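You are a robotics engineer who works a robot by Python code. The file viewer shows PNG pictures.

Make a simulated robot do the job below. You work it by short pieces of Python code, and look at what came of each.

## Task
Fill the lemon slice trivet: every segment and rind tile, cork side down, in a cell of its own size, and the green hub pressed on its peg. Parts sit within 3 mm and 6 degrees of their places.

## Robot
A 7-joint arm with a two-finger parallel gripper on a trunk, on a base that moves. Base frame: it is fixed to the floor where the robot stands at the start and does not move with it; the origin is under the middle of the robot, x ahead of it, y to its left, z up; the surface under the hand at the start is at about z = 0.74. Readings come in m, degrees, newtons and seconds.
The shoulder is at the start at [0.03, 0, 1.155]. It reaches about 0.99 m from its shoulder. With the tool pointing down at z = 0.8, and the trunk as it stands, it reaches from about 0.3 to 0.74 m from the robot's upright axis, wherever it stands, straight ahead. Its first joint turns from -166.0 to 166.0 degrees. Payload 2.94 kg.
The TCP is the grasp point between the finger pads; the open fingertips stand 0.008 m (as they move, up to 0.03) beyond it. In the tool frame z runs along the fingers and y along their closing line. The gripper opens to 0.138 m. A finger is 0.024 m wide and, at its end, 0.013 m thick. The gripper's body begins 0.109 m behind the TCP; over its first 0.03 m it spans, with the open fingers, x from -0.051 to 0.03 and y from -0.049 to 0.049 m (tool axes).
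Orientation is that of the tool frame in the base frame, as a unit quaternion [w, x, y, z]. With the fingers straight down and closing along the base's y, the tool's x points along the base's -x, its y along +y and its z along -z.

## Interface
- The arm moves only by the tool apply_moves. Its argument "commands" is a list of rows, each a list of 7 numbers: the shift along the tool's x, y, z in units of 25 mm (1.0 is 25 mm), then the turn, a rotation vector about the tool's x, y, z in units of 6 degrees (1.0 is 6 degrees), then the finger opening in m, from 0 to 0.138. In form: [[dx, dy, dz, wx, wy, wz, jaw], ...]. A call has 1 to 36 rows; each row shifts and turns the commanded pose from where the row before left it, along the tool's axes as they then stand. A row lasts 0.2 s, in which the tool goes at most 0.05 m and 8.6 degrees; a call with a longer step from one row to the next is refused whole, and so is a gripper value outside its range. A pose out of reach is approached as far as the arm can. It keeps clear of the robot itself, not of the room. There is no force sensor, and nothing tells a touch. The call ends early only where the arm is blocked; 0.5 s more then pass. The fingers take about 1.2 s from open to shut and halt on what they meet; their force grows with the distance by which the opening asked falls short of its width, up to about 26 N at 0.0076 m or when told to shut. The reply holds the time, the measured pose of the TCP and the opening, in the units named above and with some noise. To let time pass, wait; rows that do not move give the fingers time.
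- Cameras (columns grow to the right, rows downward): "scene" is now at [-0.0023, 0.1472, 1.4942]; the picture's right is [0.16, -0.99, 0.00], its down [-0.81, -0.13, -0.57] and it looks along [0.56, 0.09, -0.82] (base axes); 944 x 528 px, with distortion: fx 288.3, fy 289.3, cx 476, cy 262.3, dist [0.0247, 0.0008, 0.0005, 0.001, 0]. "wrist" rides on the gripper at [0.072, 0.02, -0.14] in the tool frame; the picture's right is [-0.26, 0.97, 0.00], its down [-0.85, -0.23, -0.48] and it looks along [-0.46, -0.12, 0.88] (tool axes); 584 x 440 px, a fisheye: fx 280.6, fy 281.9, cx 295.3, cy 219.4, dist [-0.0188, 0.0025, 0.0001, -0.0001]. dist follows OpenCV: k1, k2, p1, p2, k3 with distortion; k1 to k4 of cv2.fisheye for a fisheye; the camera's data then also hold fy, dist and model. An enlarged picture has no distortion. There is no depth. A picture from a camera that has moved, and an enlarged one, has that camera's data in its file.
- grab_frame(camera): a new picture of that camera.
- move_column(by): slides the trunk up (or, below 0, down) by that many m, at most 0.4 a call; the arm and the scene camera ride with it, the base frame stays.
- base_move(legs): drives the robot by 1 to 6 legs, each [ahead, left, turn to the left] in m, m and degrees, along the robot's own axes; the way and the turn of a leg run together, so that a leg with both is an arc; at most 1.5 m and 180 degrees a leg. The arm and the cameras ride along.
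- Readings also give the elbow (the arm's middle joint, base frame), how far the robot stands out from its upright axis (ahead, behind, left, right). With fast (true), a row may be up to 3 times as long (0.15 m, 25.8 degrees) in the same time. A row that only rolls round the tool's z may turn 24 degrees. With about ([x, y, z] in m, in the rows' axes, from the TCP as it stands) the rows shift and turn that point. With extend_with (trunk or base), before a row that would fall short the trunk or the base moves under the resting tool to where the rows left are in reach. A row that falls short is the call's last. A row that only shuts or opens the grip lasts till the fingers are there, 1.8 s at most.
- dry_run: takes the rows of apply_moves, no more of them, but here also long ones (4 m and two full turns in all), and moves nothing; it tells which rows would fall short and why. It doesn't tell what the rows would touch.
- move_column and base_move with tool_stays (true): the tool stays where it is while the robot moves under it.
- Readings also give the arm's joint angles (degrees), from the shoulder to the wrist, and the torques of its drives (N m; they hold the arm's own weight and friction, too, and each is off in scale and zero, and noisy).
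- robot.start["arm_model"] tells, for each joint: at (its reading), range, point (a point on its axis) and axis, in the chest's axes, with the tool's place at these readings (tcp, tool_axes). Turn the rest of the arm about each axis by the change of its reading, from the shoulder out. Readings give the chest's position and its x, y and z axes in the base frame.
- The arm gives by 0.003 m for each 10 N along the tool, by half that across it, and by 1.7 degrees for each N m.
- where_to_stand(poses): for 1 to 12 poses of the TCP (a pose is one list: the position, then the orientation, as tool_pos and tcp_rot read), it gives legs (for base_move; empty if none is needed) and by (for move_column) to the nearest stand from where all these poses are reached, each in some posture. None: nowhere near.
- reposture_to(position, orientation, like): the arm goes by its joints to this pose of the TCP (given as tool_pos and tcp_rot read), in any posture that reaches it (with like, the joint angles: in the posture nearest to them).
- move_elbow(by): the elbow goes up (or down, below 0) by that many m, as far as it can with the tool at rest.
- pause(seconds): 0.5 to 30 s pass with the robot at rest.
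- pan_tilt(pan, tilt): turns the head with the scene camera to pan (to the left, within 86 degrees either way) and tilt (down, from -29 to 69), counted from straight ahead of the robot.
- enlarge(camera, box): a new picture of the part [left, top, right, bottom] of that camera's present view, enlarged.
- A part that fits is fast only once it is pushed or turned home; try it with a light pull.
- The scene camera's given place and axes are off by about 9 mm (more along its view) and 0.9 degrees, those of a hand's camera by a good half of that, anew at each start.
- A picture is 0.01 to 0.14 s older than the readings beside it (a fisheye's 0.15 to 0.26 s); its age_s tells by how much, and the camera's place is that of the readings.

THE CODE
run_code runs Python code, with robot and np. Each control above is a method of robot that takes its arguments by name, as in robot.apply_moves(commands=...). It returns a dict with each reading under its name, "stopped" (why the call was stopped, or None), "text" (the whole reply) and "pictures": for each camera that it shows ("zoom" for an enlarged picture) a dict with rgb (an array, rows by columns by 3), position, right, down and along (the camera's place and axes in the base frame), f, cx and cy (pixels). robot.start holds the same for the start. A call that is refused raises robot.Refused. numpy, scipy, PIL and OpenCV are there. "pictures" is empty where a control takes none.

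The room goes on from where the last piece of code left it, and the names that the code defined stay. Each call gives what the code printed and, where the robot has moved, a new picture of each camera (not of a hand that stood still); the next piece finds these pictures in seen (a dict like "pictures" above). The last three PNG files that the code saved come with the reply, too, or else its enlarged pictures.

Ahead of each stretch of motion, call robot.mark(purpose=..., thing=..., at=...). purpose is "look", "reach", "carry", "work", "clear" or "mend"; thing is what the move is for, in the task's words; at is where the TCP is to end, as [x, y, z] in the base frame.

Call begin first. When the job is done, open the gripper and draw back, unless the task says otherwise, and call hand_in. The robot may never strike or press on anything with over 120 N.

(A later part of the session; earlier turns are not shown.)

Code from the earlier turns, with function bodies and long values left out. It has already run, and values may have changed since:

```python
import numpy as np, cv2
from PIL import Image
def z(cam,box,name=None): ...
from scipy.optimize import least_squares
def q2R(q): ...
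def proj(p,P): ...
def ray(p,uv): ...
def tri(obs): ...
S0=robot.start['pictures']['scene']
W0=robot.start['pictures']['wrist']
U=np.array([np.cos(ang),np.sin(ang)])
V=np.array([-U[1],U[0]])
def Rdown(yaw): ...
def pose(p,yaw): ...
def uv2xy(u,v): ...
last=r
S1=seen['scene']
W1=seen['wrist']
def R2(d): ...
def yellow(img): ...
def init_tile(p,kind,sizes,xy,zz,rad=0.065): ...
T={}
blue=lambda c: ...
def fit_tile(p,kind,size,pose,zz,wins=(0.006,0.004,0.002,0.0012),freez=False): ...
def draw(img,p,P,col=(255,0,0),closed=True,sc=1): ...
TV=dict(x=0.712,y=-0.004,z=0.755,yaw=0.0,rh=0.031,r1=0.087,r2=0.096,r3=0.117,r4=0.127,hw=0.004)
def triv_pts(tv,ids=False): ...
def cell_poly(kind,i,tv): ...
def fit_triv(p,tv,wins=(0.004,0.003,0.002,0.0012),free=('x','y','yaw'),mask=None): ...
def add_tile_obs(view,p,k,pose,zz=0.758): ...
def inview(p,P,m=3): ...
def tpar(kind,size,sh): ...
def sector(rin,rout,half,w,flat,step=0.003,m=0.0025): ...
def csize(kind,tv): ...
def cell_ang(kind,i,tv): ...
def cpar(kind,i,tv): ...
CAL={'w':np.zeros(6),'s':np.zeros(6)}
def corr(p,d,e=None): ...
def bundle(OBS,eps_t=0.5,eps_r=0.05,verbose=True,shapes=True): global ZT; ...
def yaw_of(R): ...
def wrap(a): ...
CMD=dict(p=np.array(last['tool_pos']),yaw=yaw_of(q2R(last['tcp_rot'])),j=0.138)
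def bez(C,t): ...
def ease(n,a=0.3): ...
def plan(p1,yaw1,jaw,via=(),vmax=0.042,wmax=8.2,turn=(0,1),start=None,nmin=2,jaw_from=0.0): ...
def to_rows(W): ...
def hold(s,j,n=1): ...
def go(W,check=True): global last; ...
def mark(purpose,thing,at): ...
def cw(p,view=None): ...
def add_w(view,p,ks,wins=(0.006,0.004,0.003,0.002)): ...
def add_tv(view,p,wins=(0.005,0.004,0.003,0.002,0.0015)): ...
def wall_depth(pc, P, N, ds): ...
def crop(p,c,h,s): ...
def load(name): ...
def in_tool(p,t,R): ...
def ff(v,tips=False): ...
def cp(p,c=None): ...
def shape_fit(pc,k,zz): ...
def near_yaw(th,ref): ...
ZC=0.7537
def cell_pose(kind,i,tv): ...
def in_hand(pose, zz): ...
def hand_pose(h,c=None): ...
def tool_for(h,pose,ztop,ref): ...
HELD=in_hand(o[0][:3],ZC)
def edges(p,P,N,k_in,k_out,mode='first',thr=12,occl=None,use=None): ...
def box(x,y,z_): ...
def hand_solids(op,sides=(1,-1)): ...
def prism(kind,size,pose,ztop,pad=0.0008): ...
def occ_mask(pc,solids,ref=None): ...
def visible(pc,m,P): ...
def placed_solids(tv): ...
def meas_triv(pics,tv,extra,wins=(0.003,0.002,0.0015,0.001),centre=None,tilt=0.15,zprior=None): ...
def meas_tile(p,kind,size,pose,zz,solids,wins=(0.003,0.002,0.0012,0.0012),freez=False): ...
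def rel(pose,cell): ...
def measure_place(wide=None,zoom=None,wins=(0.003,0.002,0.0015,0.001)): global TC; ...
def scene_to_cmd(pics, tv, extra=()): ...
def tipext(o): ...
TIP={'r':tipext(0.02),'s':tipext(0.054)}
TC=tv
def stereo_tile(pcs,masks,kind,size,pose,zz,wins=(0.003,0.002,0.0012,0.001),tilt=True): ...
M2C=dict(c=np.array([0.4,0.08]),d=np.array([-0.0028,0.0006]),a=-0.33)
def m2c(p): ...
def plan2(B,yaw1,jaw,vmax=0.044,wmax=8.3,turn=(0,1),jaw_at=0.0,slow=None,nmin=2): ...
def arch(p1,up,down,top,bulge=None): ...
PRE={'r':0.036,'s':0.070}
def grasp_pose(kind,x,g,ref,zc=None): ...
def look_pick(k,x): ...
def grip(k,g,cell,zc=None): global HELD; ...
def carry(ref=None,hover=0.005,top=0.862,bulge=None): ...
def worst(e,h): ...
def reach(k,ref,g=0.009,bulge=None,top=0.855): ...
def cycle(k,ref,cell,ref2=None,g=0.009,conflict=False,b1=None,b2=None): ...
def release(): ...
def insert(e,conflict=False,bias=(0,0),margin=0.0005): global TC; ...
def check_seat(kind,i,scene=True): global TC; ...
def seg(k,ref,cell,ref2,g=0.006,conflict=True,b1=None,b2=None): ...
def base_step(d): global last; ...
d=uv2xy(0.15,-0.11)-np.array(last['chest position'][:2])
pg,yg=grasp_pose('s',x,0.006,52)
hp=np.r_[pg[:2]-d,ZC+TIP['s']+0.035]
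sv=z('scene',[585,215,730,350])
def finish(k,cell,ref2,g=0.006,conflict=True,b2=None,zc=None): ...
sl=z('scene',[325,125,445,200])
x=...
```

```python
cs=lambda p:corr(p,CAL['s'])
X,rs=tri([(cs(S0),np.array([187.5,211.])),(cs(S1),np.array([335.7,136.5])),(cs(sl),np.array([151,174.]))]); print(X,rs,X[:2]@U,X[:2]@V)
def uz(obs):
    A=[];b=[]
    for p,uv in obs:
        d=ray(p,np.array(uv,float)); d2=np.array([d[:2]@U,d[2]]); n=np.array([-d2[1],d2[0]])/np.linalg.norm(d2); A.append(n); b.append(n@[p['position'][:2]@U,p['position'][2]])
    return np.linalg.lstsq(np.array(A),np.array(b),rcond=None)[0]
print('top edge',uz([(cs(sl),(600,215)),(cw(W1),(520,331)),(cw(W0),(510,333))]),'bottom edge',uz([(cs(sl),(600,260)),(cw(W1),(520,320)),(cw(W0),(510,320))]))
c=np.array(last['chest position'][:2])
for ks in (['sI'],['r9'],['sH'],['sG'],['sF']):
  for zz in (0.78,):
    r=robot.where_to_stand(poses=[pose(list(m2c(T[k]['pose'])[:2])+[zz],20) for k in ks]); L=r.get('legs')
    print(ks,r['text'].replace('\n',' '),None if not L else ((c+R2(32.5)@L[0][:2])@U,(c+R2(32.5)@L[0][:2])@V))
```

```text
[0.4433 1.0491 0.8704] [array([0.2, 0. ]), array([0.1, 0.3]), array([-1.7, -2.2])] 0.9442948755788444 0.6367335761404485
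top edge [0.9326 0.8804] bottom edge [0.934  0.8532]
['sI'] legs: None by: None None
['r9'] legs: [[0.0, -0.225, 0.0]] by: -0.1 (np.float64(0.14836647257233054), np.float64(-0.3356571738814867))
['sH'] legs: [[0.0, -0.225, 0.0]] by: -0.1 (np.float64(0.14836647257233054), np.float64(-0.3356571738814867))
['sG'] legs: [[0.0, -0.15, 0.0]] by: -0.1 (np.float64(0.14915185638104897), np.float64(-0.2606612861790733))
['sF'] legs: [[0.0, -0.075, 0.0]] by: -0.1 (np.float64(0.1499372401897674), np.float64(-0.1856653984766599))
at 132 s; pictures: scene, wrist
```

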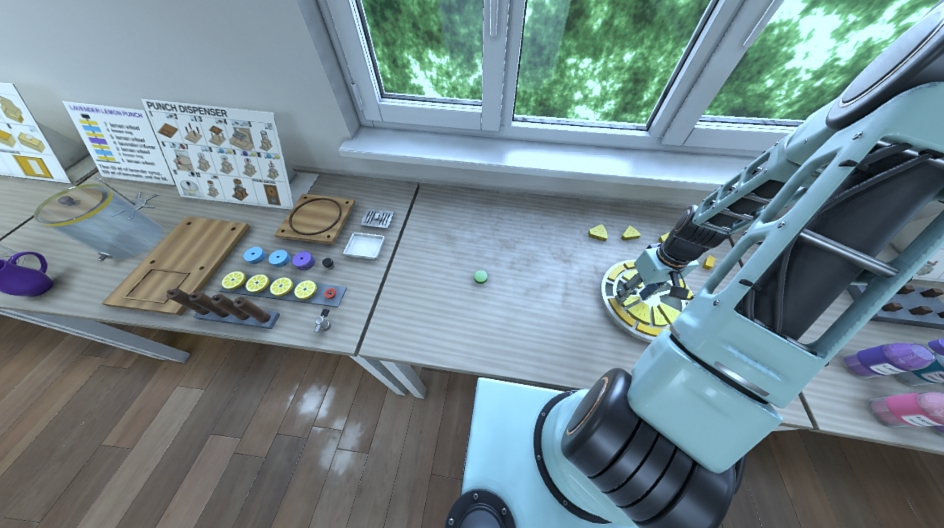

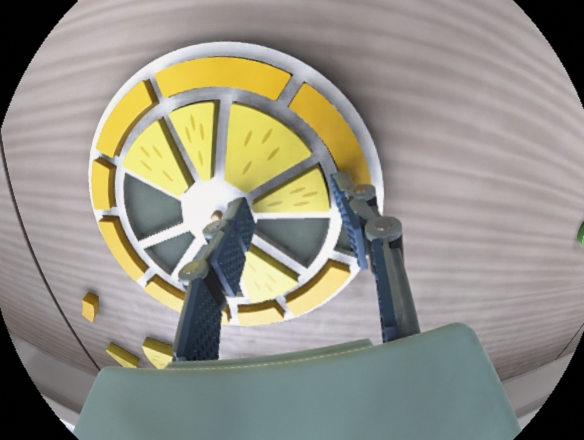

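```python
d=uv2xy(0.175,-0.335)-np.array(last['chest position'][:2]); print(d)
x=m2c(T['r9']['pose']); pg,yg=grasp_pose('r',x,0.009,3); hp=np.r_[pg[:2]-d,ZC+TIP['r']+0.038]
mark('reach','rind tile',pg)
go(plan2(arch(hp,0.016,0.0005,0.838),yg,PRE['r'],turn=(0.016,0.004),jaw_at=0.025))
base_step(d)
o=look_pick('r9',x)
```

```text
[ 0.1428 -0.1747]
rows 9 t 134.5 cmd [0.8021 0.088  0.8247] 3.0 err mm [-2.6 -1.   1. ] deg [-0.12  0.11  0.05] open 0.0356 q [21.2, 57.6, -5.4, 77.5, 6.3, 45.2, 0.9] stopped None
t: 137.1
tool_pos: [0.942, -0.0889, 0.825]
tcp_rot: [-0.001, -0.027, 1.0, -0.001]
opening: 0.0356
joint angles: [21.3, 57.6, -5.4, 77.6, 6.3, 45.1, 0.8]
joint torques: [-0.17, -23.53, -0.6, -5.93, 0.04, -0.13, 0.03]
elbow: [0.672, -0.111, 1.3182]
trunk travel left (down, up): [-0.376, 0.078]
robot x, y, heading: [0.3308, -0.1816, 32.3]
stands out: [0.622, 0.283, 0.283, 0.303]
chest position: [0.3285, -0.1861, 1.1556]
chest axes: [[0.8431, 0.5378, -0.0001], [-0.5378, 0.8431, -0.0001], [0.0, 0.0002, 1.0]]
head pan, tilt: [9.0, 55.6]
moved [ 0.1419 -0.1756  0.0005] 0.0 err [-2.  -1.3  0.3] 0.05
r9 found [ 0.9428 -0.0847 93.0123  0.7537] vs plan [ 1.  2. -0.] ok 1.00 rms 0.16 free z -1.2 rms 0.13
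at 137 s; pictures: scene, wrist, p.png
```

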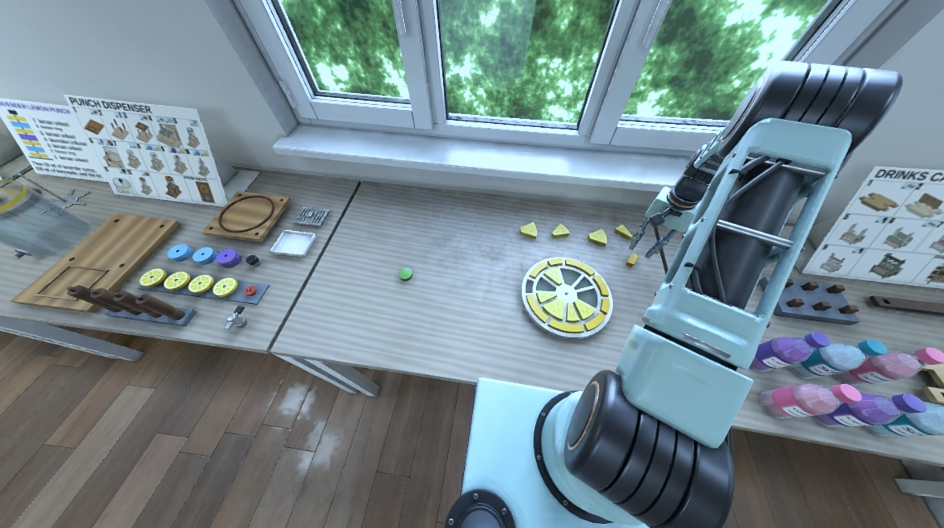

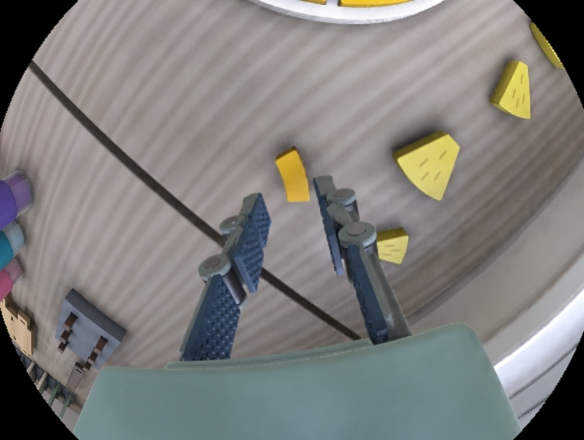

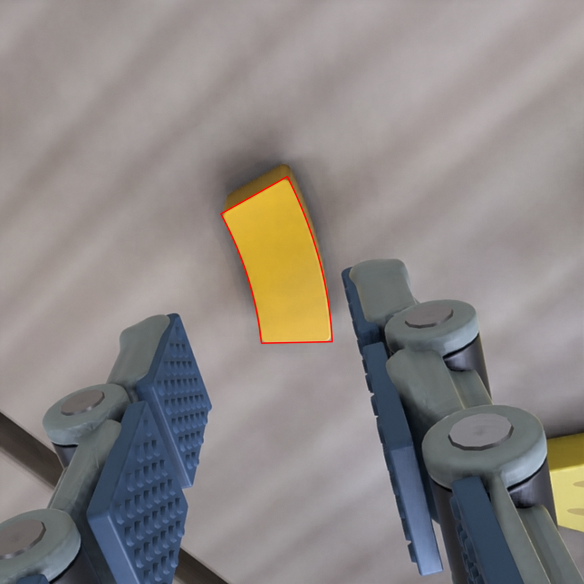

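```python
p=z('wrist',[380,45,550,215])
for k in ('sH','sG'):
    x=m2c(T[k]['pose']); o=meas_tile(p,'s',T[k]['size'],x,ZC,hand_solids(0.036),wins=(0.005,0.003,0.002,0.0012),freez=True); print(k,o[0].round(4),rel(o[0],x).round(1),o[1:3])
Wn=seen['wrist']; Sn=seen['scene']
print('sill top edge',uz([(cs(Sn),(600,165.5)),(cp(Wn),(530,333))]))
Image.fromarray(np.hstack([crop(Wn,(530,333),40,6),crop(Sn,(600,165),40,6)])).save('c.png')
finish('r9',3,28,g=0.009,conflict=False)
Image.fromarray(np.hstack([crop(Wn,(530,333),40,6),crop(Sn,(600,165),40,6)])).save('c.png')
```

```text
sH [  0.952    0.0368 311.6826   0.7536] [-2.1 -1.1  0.1] (np.float64(1.0), np.float64(0.04168564021373711))
sG [  0.8897   0.1416 340.9974   0.7542] [-2.5 -0.4  0.1] (np.float64(1.0), np.float64(0.049699703199470195))
sill top edge [1.0985 0.8119]
rows 5 t 138.8 cmd [ 0.9428 -0.0858  0.7777] 3.0 err mm [-1.3 -0.6 -0.3] deg [-0.12  0.11  0.08] open 0.0201 q [21.3, 62.8, -5.1, 75.9, 6.6, 41.5, 0.8] stopped None
gripped; tile vs before [-0.3  -0.37  1.08] ok 0.66 rms 0.09
rows 12 t 141.6 cmd [0.6534 0.0943 0.803 ] 27.1 err mm [-1.4 -0.5 -0.4] deg [-0.11  0.45 -0.  ] open 0.0201 q [-9.8, 42.0, -0.9, 121.5, 2.7, 16.9, 12.0] stopped None
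tile moved in hand [-0.13 -0.01 -0.27] ok 0.68 rms 0.14 free z -0.8 rms 0.12
trivet shift {'x': 0.53, 'y': -0.76, 'z': 0.47, 'yaw': 0.06} tilt [0.38 0.27] n 195 med 0.021
tile - cell (radial, tangential mm, deg) [ 0.79 -0.01 -0.34] bottom above rim 4.5
rows 4 t 142.6 cmd [0.6537 0.0936 0.7906] 27.4 err mm [-1.3 -0.6  1.2] deg [-0.08 -0.14  0.13] open 0.0201 q [-9.9, 43.6, -1.0, 121.4, 2.4, 15.0, 11.8] stopped None
[0.45, -16.26, 0.33, -2.98, 0.18, -0.09, -0.04]
tile moved in hand [ 0.    0.01 -0.11] ok 0.66 rms 0.14 free z 0.2 rms 0.14
trivet shift {'x': -1.41, 'y': -0.26, 'z': -1.27, 'yaw': -0.22} tilt [-0.19  0.09] n 185 med 0.022
tile - cell (radial, tangential mm, deg) [-0.44 -0.94  0.11] bottom above rim -6.5
short by 1.3 mm, in by 6.5 mm
rows 1 t 143.2 cmd [0.6537 0.0936 0.7906] 27.4 err mm [-2.1 -1.6 -1.1] deg [0.   0.   0.13] open 0.0246 q [-9.7, 43.8, -0.8, 121.2, 2.4, 15.0, 11.7] stopped None
hand z err -0.1 | seat: if 10 proud [-0.13 -0.99  0.53] rms 0.19 | free: proud 9.3 [-0.26 -1.27  0.36] [np.float64(0.68)] 0.05
at 143 s; pictures: scene, wrist, a.png, s.png, c.png
```

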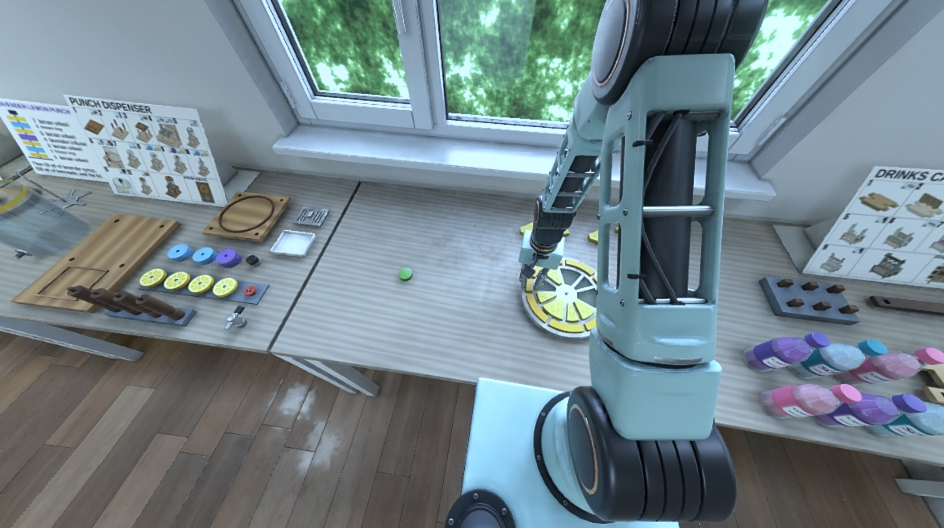

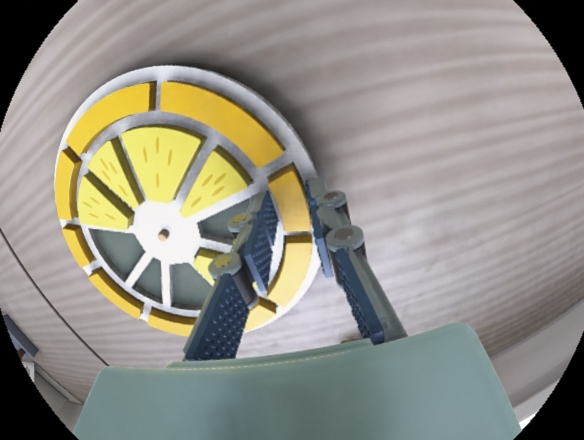

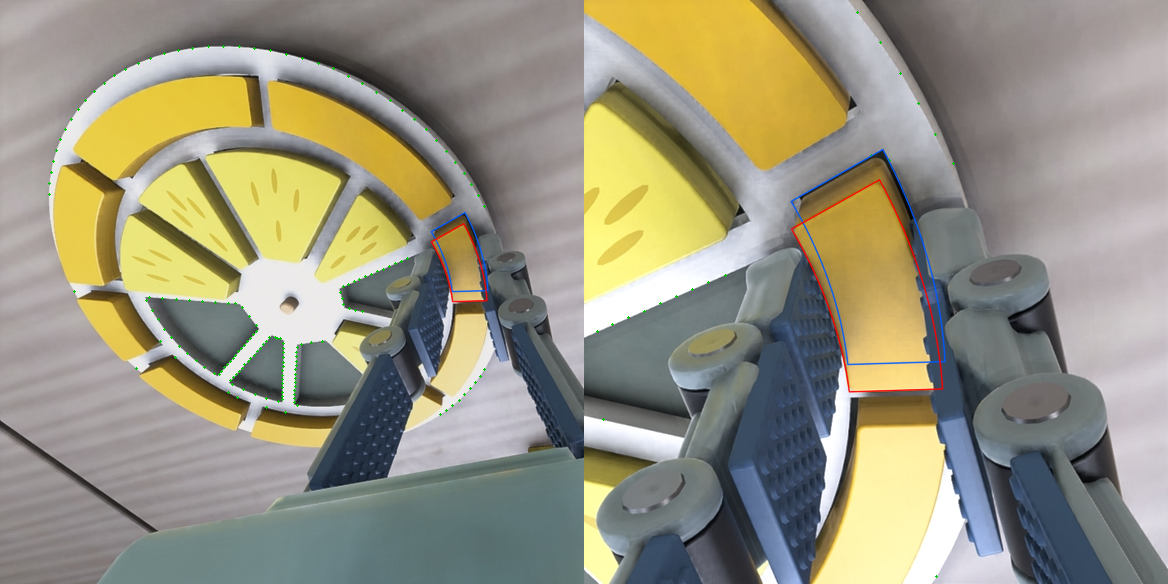

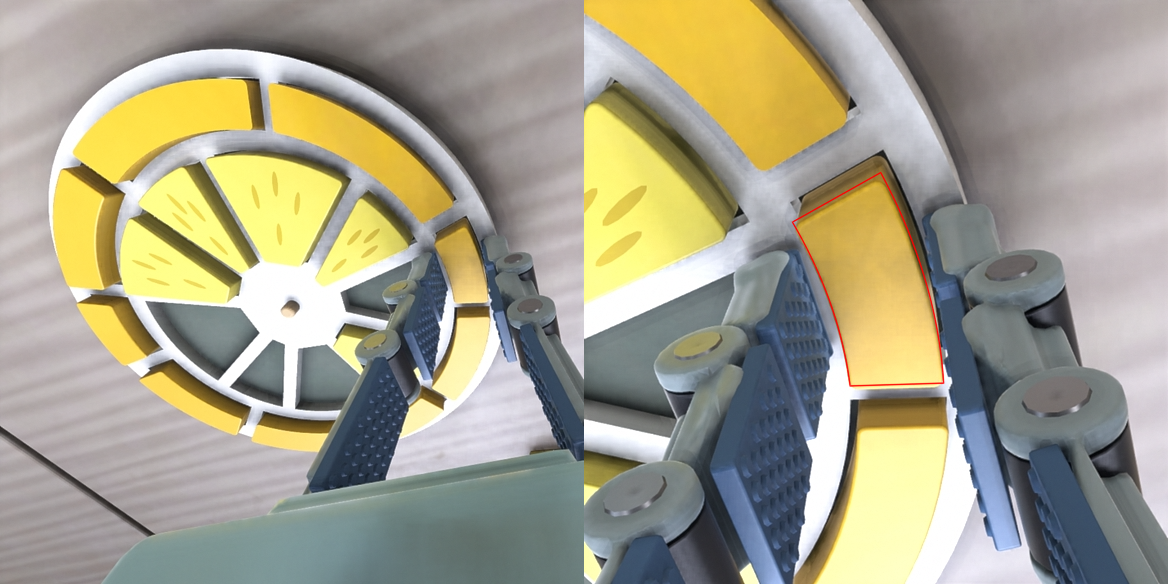

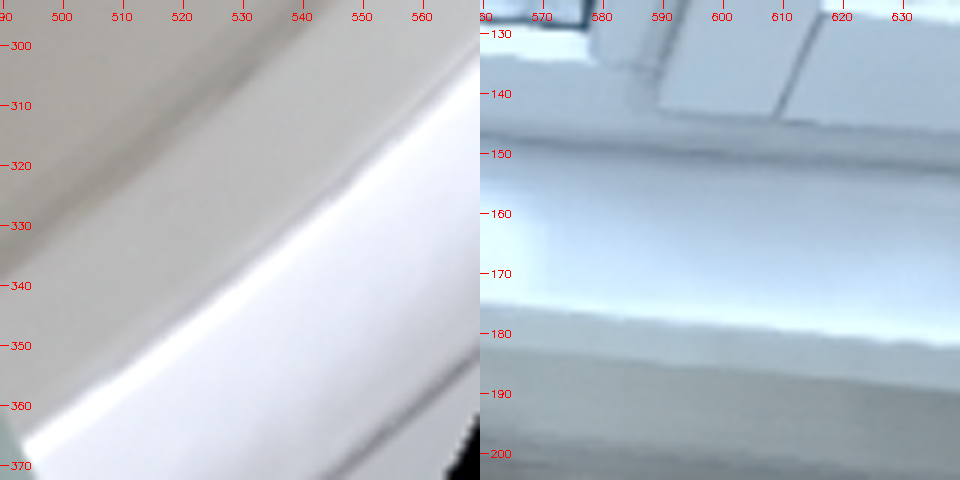

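```python
print('sill top edge',uz([(cs(Sn),(600,178)),(cw(Wn),(530,337.5))]))
for k in ('sH','sG','sF','sI'): T[k]['cmd']=m2c(T[k]['pose'])+[-0.002,0.001,0]
seg('sG',71,2,197)
```

```text
sill top edge [0.959  0.8679]
rows 9 t 145.5 cmd [0.8897 0.1424 0.8093] 70.9 err mm [-1.9 -2.2  0.8] deg [-0.04  0.25  0.12] open 0.0703 q [8.1, 63.1, 10.2, 69.3, -12.0, 48.8, -33.9] stopped None
sG found [  0.8905   0.1421 341.0616   0.7537] vs plan [ 0.2 -0.   0.1] ok 1.00 rms 0.05 free z -0.0 rms 0.05
rows 3 t 146.8 cmd [0.8899 0.1423 0.7813] 71.1 err mm [-1.5 -1.6  0. ] deg [-0.13  0.19 -0.19] open 0.0537 q [7.9, 66.3, 9.8, 68.0, -12.2, 46.9, -33.8] stopped None
gripped; tile vs before [0.56 0.39 0.32] ok 0.91 rms 0.15
rows 18 t 150.9 cmd [0.6862 0.0557 0.807 ] 196.7 err mm [-2.2 -1.4 -0.5] deg [-0.02  0.11  0.02] open 0.0537 q [23.3, 45.9, 28.8, 121.5, -52.6, 25.9, -116.9] stopped None
tile moved in hand [0.06 0.13 0.24] ok 0.94 rms 0.21 free z -1.8 rms 0.12
trivet shift {'x': -2.27, 'y': 1.0, 'z': -0.52, 'yaw': 0.11} tilt [0.03 0.09] n 192 med 0.023
tile - cell (radial, tangential mm, deg) [-1.56 -1.86  0.13] bottom above rim 5.5
rows 3 t 151.7 cmd [0.6839 0.0567 0.8   ] 196.5 err mm [-2.6 -2.3 -0.9] deg [-0.02  0.11  0.15] open 0.0537 q [22.1, 46.6, 27.7, 121.6, -53.5, 24.8, -115.6] stopped None
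[-0.11, -16.83, 3.15, -2.55, 0.04, -0.14, 0.05]
tile moved in hand [-0.06 -0.18  0.15] ok 0.94 rms 0.19 free z -1.0 rms 0.16
trivet shift {'x': -0.03, 'y': 0.7, 'z': 0.32, 'yaw': 0.05} tilt [ 0.1 -0. ] n 183 med 0.029
tile - cell (radial, tangential mm, deg) [-0.74 -0.05  0.1 ] bottom above rim -1.8
short by -0.3 mm, in by 1.8 mm
rows 1 t 152.3 cmd [0.6839 0.0567 0.8   ] 196.5 err mm [-2.6 -2.3 -0.8] deg [-0.02  0.11  0.15] open 0.0585 q [22.1, 46.5, 27.7, 121.6, -53.5, 24.8, -115.6] stopped None
hand z err -0.4 | seat: if 10 proud [-1.19 -0.15 -0.17] rms 0.22 | free: proud 9.1 [-1.01  0.23 -0.14] [np.float64(1.0)] 0.04
at 152 s; pictures: scene, wrist, g.png, a.png, s.png
```

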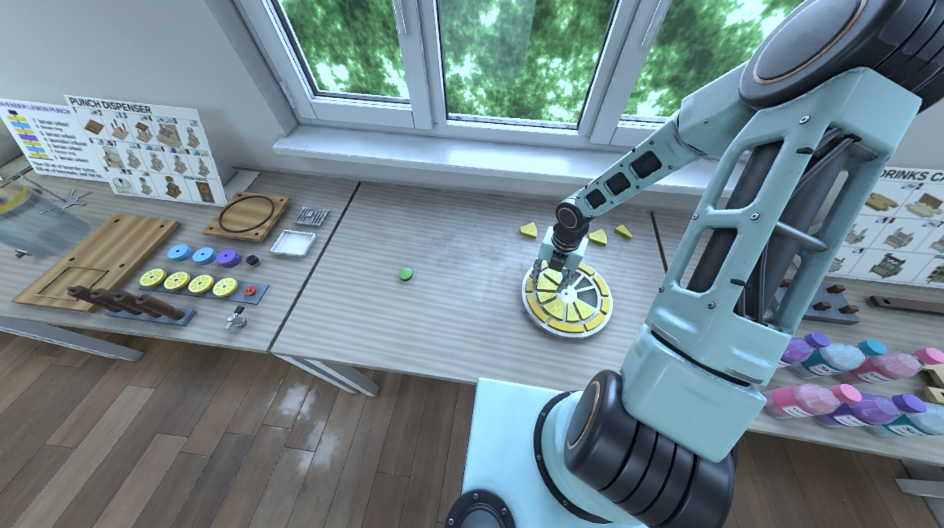

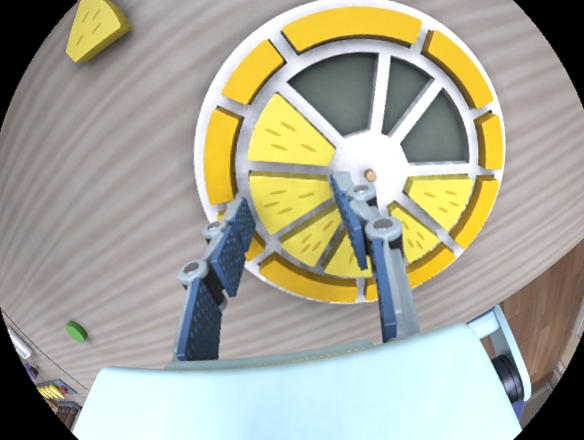

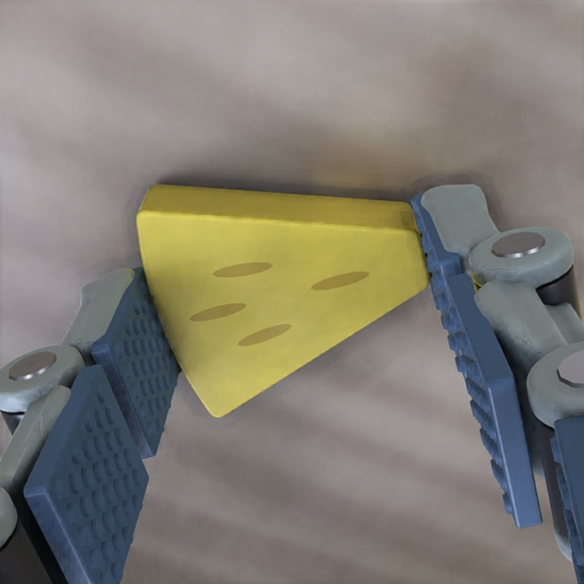

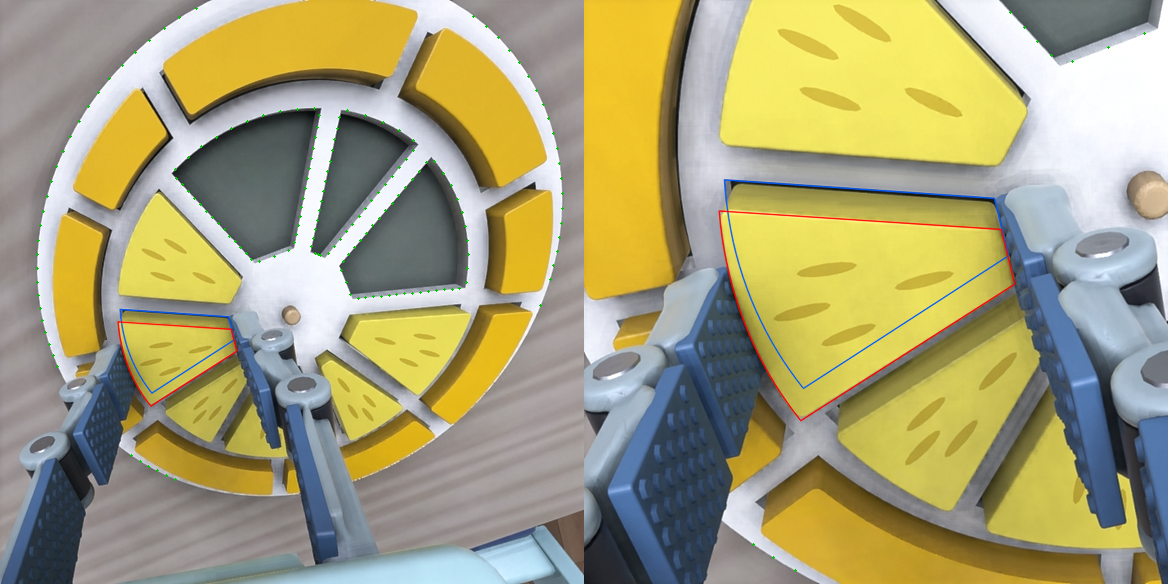

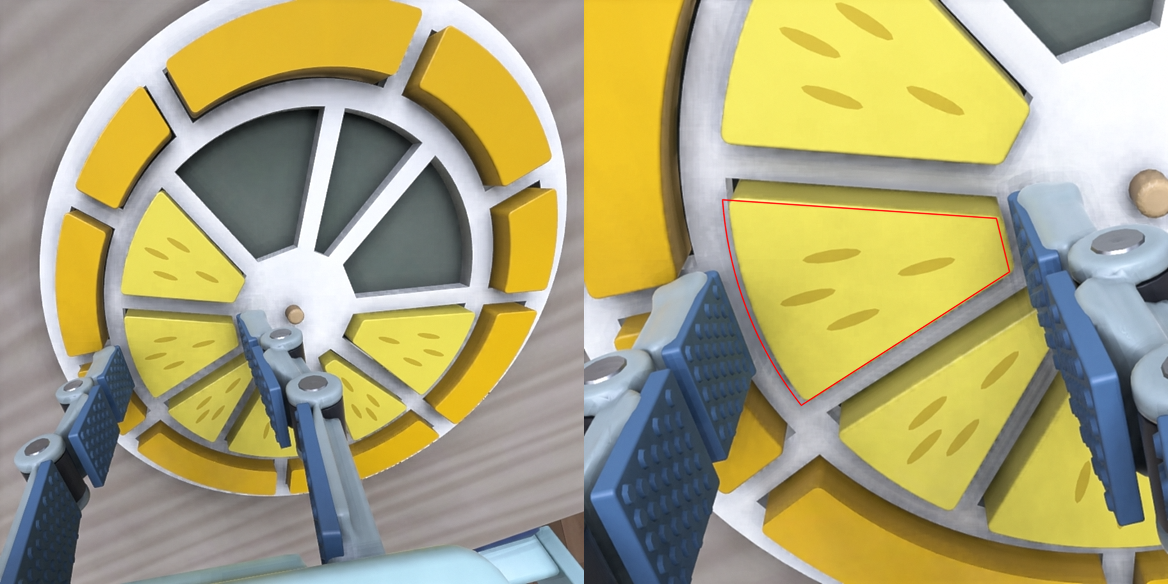

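```python
o=reach('sI',165,0.006,top=0.845)
s=z('scene',[575,150,695,260]); Image.fromarray(s['rgb']).save('b.png')
```

```text
rows 11 t 155.2 cmd [ 1.029  -0.02    0.8093] 165.4 err mm [-0.5 -1.1  0. ] deg [0.   0.   0.24] open 0.0696 q [29.9, 80.3, 32.1, 37.9, -34.4, 67.7, -142.3] stopped None
sI found [ 1.0269 -0.0189 75.3136  0.7537] vs plan [-0.1  2.3 -0.1] ok 1.00 rms 0.11 free z 1.3 rms 0.04
at 155 s; pictures: scene, wrist, p.png, b.png
```

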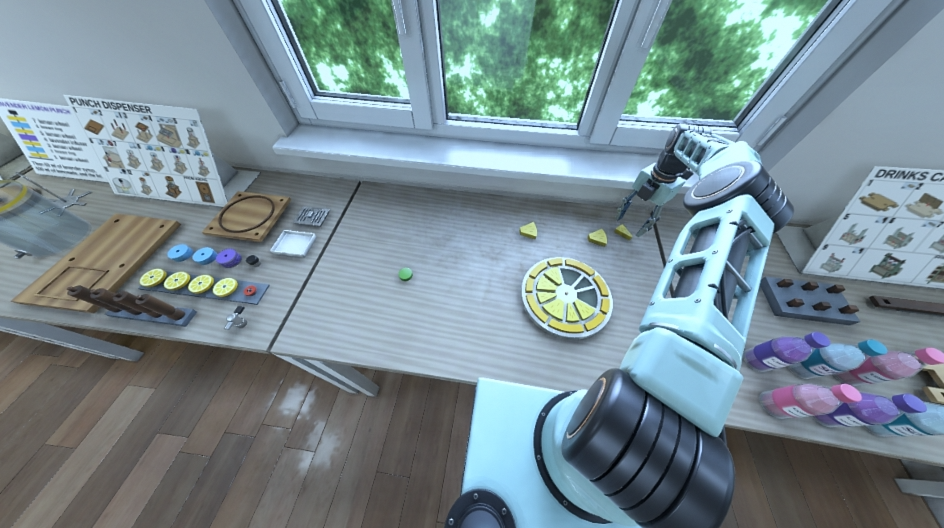

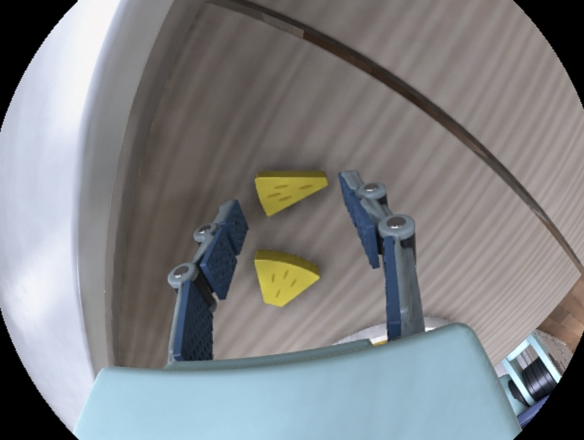

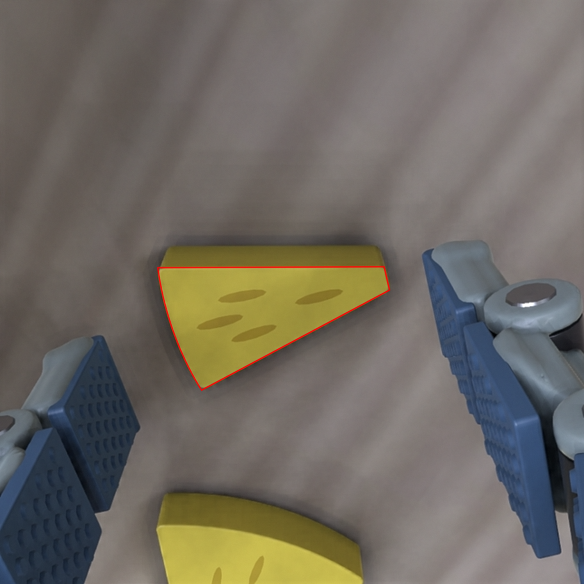

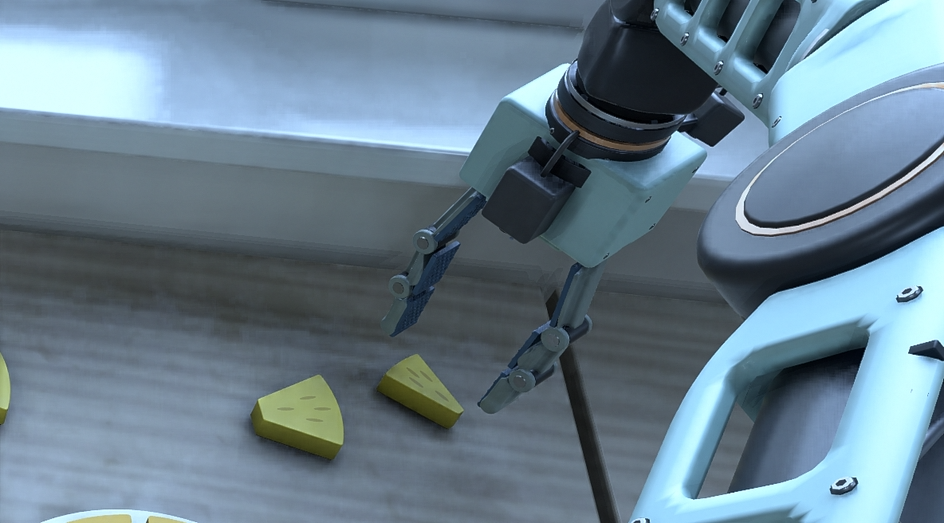

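```python
TC.update(x=TC['x']+0.0015,y=TC['y']-0.001)
finish('sI',8,72,zc=ZC+0.001)
```

```text
rows 3 t 156.4 cmd [ 1.0267 -0.0195  0.7823] 165.3 err mm [-1.2 -0.8  0.4] deg [0.01 0.11 0.32] open 0.0539 q [29.4, 82.9, 31.5, 36.9, -34.6, 66.0, -142.5] stopped None
gripped; tile vs before [0.34 0.2  0.26] ok 0.93 rms 0.25
rows 14 t 159.6 cmd [ 0.7571 -0.017   0.8065] 71.9 err mm [-1.1 -0.5 -1.4] deg [ 0.16 -0.03 -0.12] open 0.0539 q [19.6, 44.2, 9.2, 115.5, -17.0, 21.6, -36.4] stopped None
tile moved in hand [-0.16  0.28 -0.2 ] ok 0.90 rms 0.26 free z 0.4 rms 0.26
trivet shift {'x': -0.52, 'y': 0.88, 'z': 0.61, 'yaw': 0.29} tilt [ 0.05 -0.22] n 152 med 0.035
tile - cell (radial, tangential mm, deg) [ 0.6  -0.71 -0.49] bottom above rim 4.4
rows 3 t 160.3 cmd [ 0.7567 -0.0162  0.8006] 72.4 err mm [-1.3 -1.4 -0.5] deg [0.12 0.23 0.06] open 0.0539 q [19.3, 44.8, 9.0, 115.4, -17.4, 21.0, -36.5] stopped None
[-0.19, -17.91, 1.21, -3.04, 0.09, -0.11, 0.02]
tile moved in hand [ 0.1  -0.11  0.1 ] ok 0.69 rms 0.29 free z -1.4 rms 0.25
trivet shift {'x': 0.19, 'y': 0.05, 'z': -1.15, 'yaw': -0.19} tilt [ 0.04 -0.21] n 171 med 0.046
tile - cell (radial, tangential mm, deg) [-0.07 -0.02  0.29] bottom above rim -0.4
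short by 1.1 mm, in by 0.4 mm
rows 1 t 160.9 cmd [ 0.7567 -0.0162  0.8006] 72.4 err mm [-0.6 -1.1 -0.2] deg [0.09 0.07 0.06] open 0.059 q [19.5, 44.9, 9.0, 115.4, -17.4, 21.1, -36.6] stopped None
hand z err 0.0 | seat: if 10 proud [-0.34 -0.14  0.74] rms 0.29 | free: proud 8.3 [-0.07  0.56  0.74] [np.float64(1.0)] 0.03
at 161 s; pictures: scene, wrist, g.png, a.png, s.png
```

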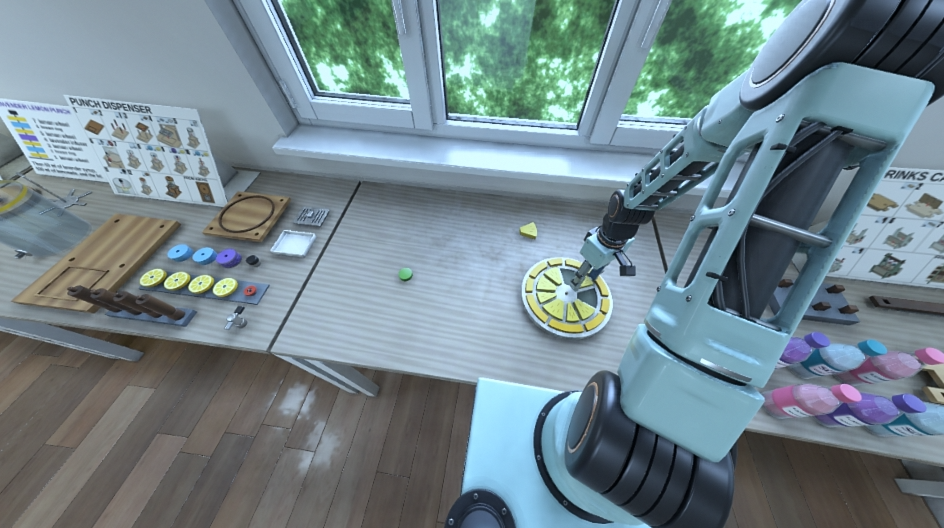

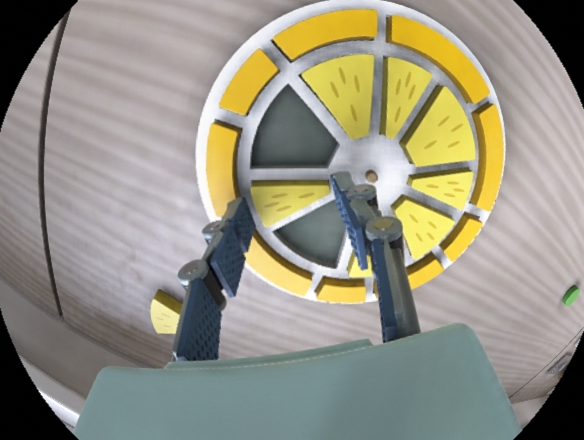

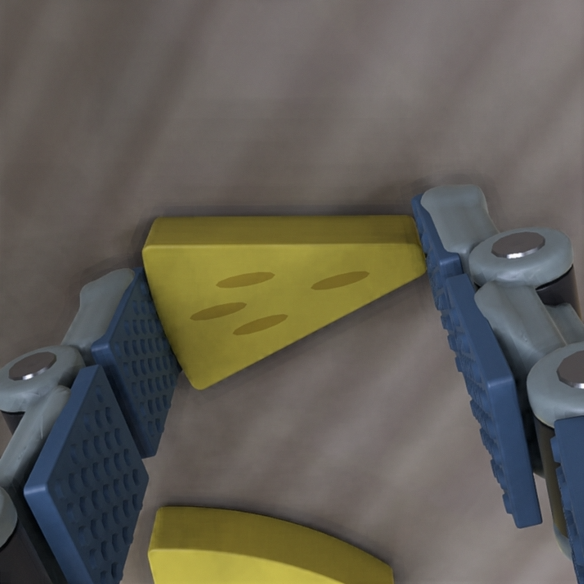

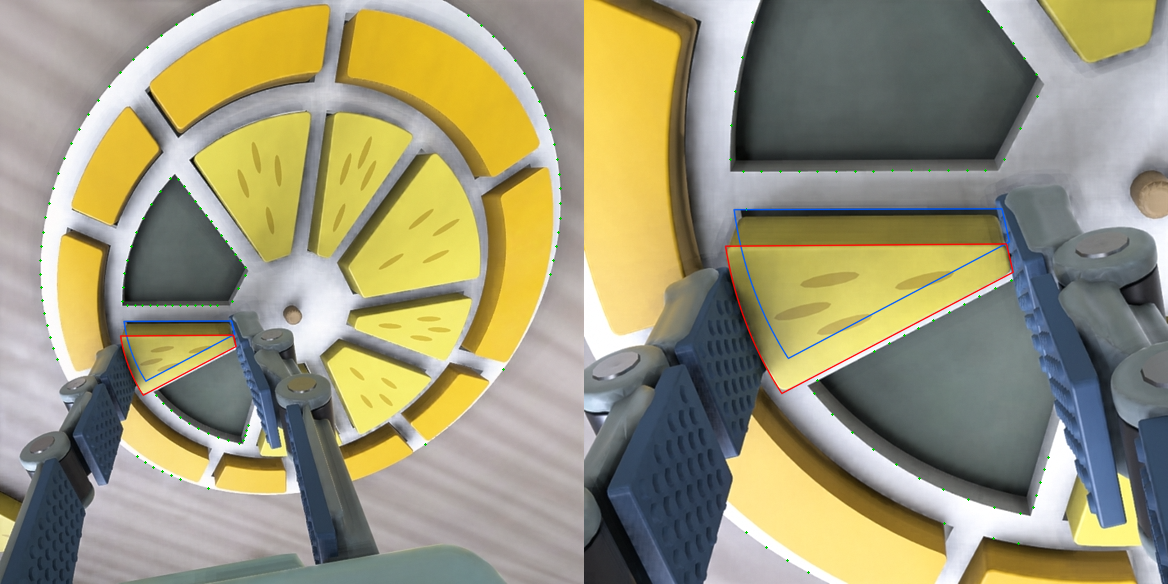

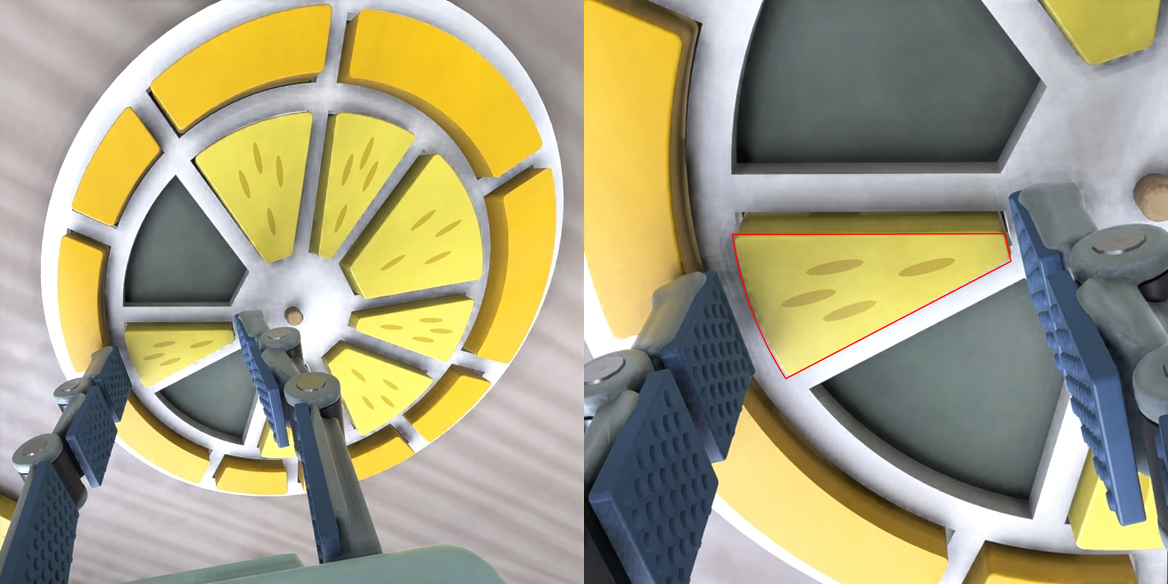

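```python
def meas_triv(pics,tv,extra,wins=(0.003,0.002,0.0015,0.001),centre=None,tilt=0.15):
    tv=dict(tv); pcs=[cp(p) for p in pics]; tl=np.zeros(2); c0=np.array([tv['x'],tv['y']]) if centre is None else centre; y0=tv['yaw']
    def pts(tv,tl): P,N=triv_pts(tv); P[:,2]+=(P[:,:2]-c0)@np.radians(tl); return P,N
    for w in wins:
        P,N=pts(tv,tl); D=[]; sol=extra+placed_solids(tv)
        for pc in pcs:
            use=visible(pc,occ_mask(pc,sol),P); D.append(edges(pc,P,N,w,w,mode='white',occl=lambda c:min(c[0],c[1])-c[2]>30,use=use))
        up=lambda v:({**tv,'x':tv['x']+v[0]*1e-3,'y':tv['y']+v[1]*1e-3,'z':tv['z']+v[2]*1e-3,'yaw':tv['yaw']+v[3]},tl+v[4:6])
        def f(v):
            t2,l2=up(v); Q=pts(t2,l2)[0]
            return np.concatenate([(((proj(pc,Q[ok])-e[ok])*n[ok]).sum(1)/3.0) for pc,(e,n,ok,sc) in zip(pcs,D)]+[l2/tilt*0.3,[(t2['yaw']-y0)*0.8],v*0.01])
        s=least_squares(f,np.zeros(6),loss='cauchy',f_scale=0.3 if w<0.0025 else 1.0); tv,tl=up(s.x)
    return tv,tl,sum(d[2].sum() for d in D),np.median(np.abs(s.fun)),D
seg('sH',42,0,112)
```

```text
rows 8 t 163.0 cmd [0.9519 0.0375 0.8093] 41.6 err mm [-0.7 -0.4 -0.6] deg [-0.07 -0.15  0.12] open 0.0696 q [16.1, 64.8, 5.1, 65.1, -6.2, 50.1, -19.1] stopped None
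sH found [  0.9526   0.036  311.5304   0.7537] vs plan [ 1.  -0.4 -0. ] ok 1.00 rms 0.14 free z 1.2 rms 0.04
rows 3 t 164.3 cmd [0.9522 0.0365 0.7813] 41.5 err mm [-0.4 -1.8  0.7] deg [-0.11 -0.04  0.16] open 0.0539 q [16.1, 68.0, 5.0, 63.8, -6.3, 48.4, -19.2] stopped None
gripped; tile vs before [0.61 0.09 0.06] ok 0.94 rms 0.08
rows 12 t 167.2 cmd [0.7551 0.0237 0.8071] 112.2 err mm [-2.1 -2.1 -0.6] deg [-0.03  0.16  0.15] open 0.0539 q [20.3, 45.9, 16.3, 112.8, -28.1, 25.3, -62.9] stopped None
tile moved in hand [ 0.08 -0.09 -0.27] ok 0.92 rms 0.13 free z 0.4 rms 0.12
trivet shift {'x': -0.25, 'y': 1.74, 'z': -0.16, 'yaw': -0.28} tilt [ 0.22 -0.06] n 116 med 0.022
tile - cell (radial, tangential mm, deg) [-0.34 -1.51  0.01] bottom above rim 5.2
rows 3 t 168.0 cmd [0.7548 0.0252 0.8004] 112.2 err mm [-2.  -1.8 -1.1] deg [-0.13  0.22  0.16] open 0.0539 q [19.7, 46.9, 15.8, 112.4, -28.4, 24.7, -62.4] stopped None
[0.18, -18.73, 2.03, -3.38, 0.1, -0.16, 0.05]
tile moved in hand [-0.03  0.   -0.03] ok 0.94 rms 0.12 free z 0.2 rms 0.13
trivet shift {'x': -0.05, 'y': -0.91, 'z': -0.0, 'yaw': 0.01} tilt [ 0.07 -0.02] n 119 med 0.020
tile - cell (radial, tangential mm, deg) [ 0.36  0.83 -0.04] bottom above rim -1.5
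short by 0.0 mm, in by 1.5 mm
rows 1 t 168.6 cmd [0.7548 0.0252 0.8004] 112.2 err mm [-2.1 -1.8 -1.2] deg [-0.13  0.22  0.16] open 0.0585 q [19.7, 46.9, 15.8, 112.4, -28.4, 24.7, -62.4] stopped None
hand z err -0.1 | seat: if 10 proud [-0.25  0.27  0.03] rms 0.18 | free: proud 9.1 [-0.14  0.66 -0.01] [np.float64(1.0)] 0.06
at 169 s; pictures: scene, wrist, g.png, a.png, s.png
```

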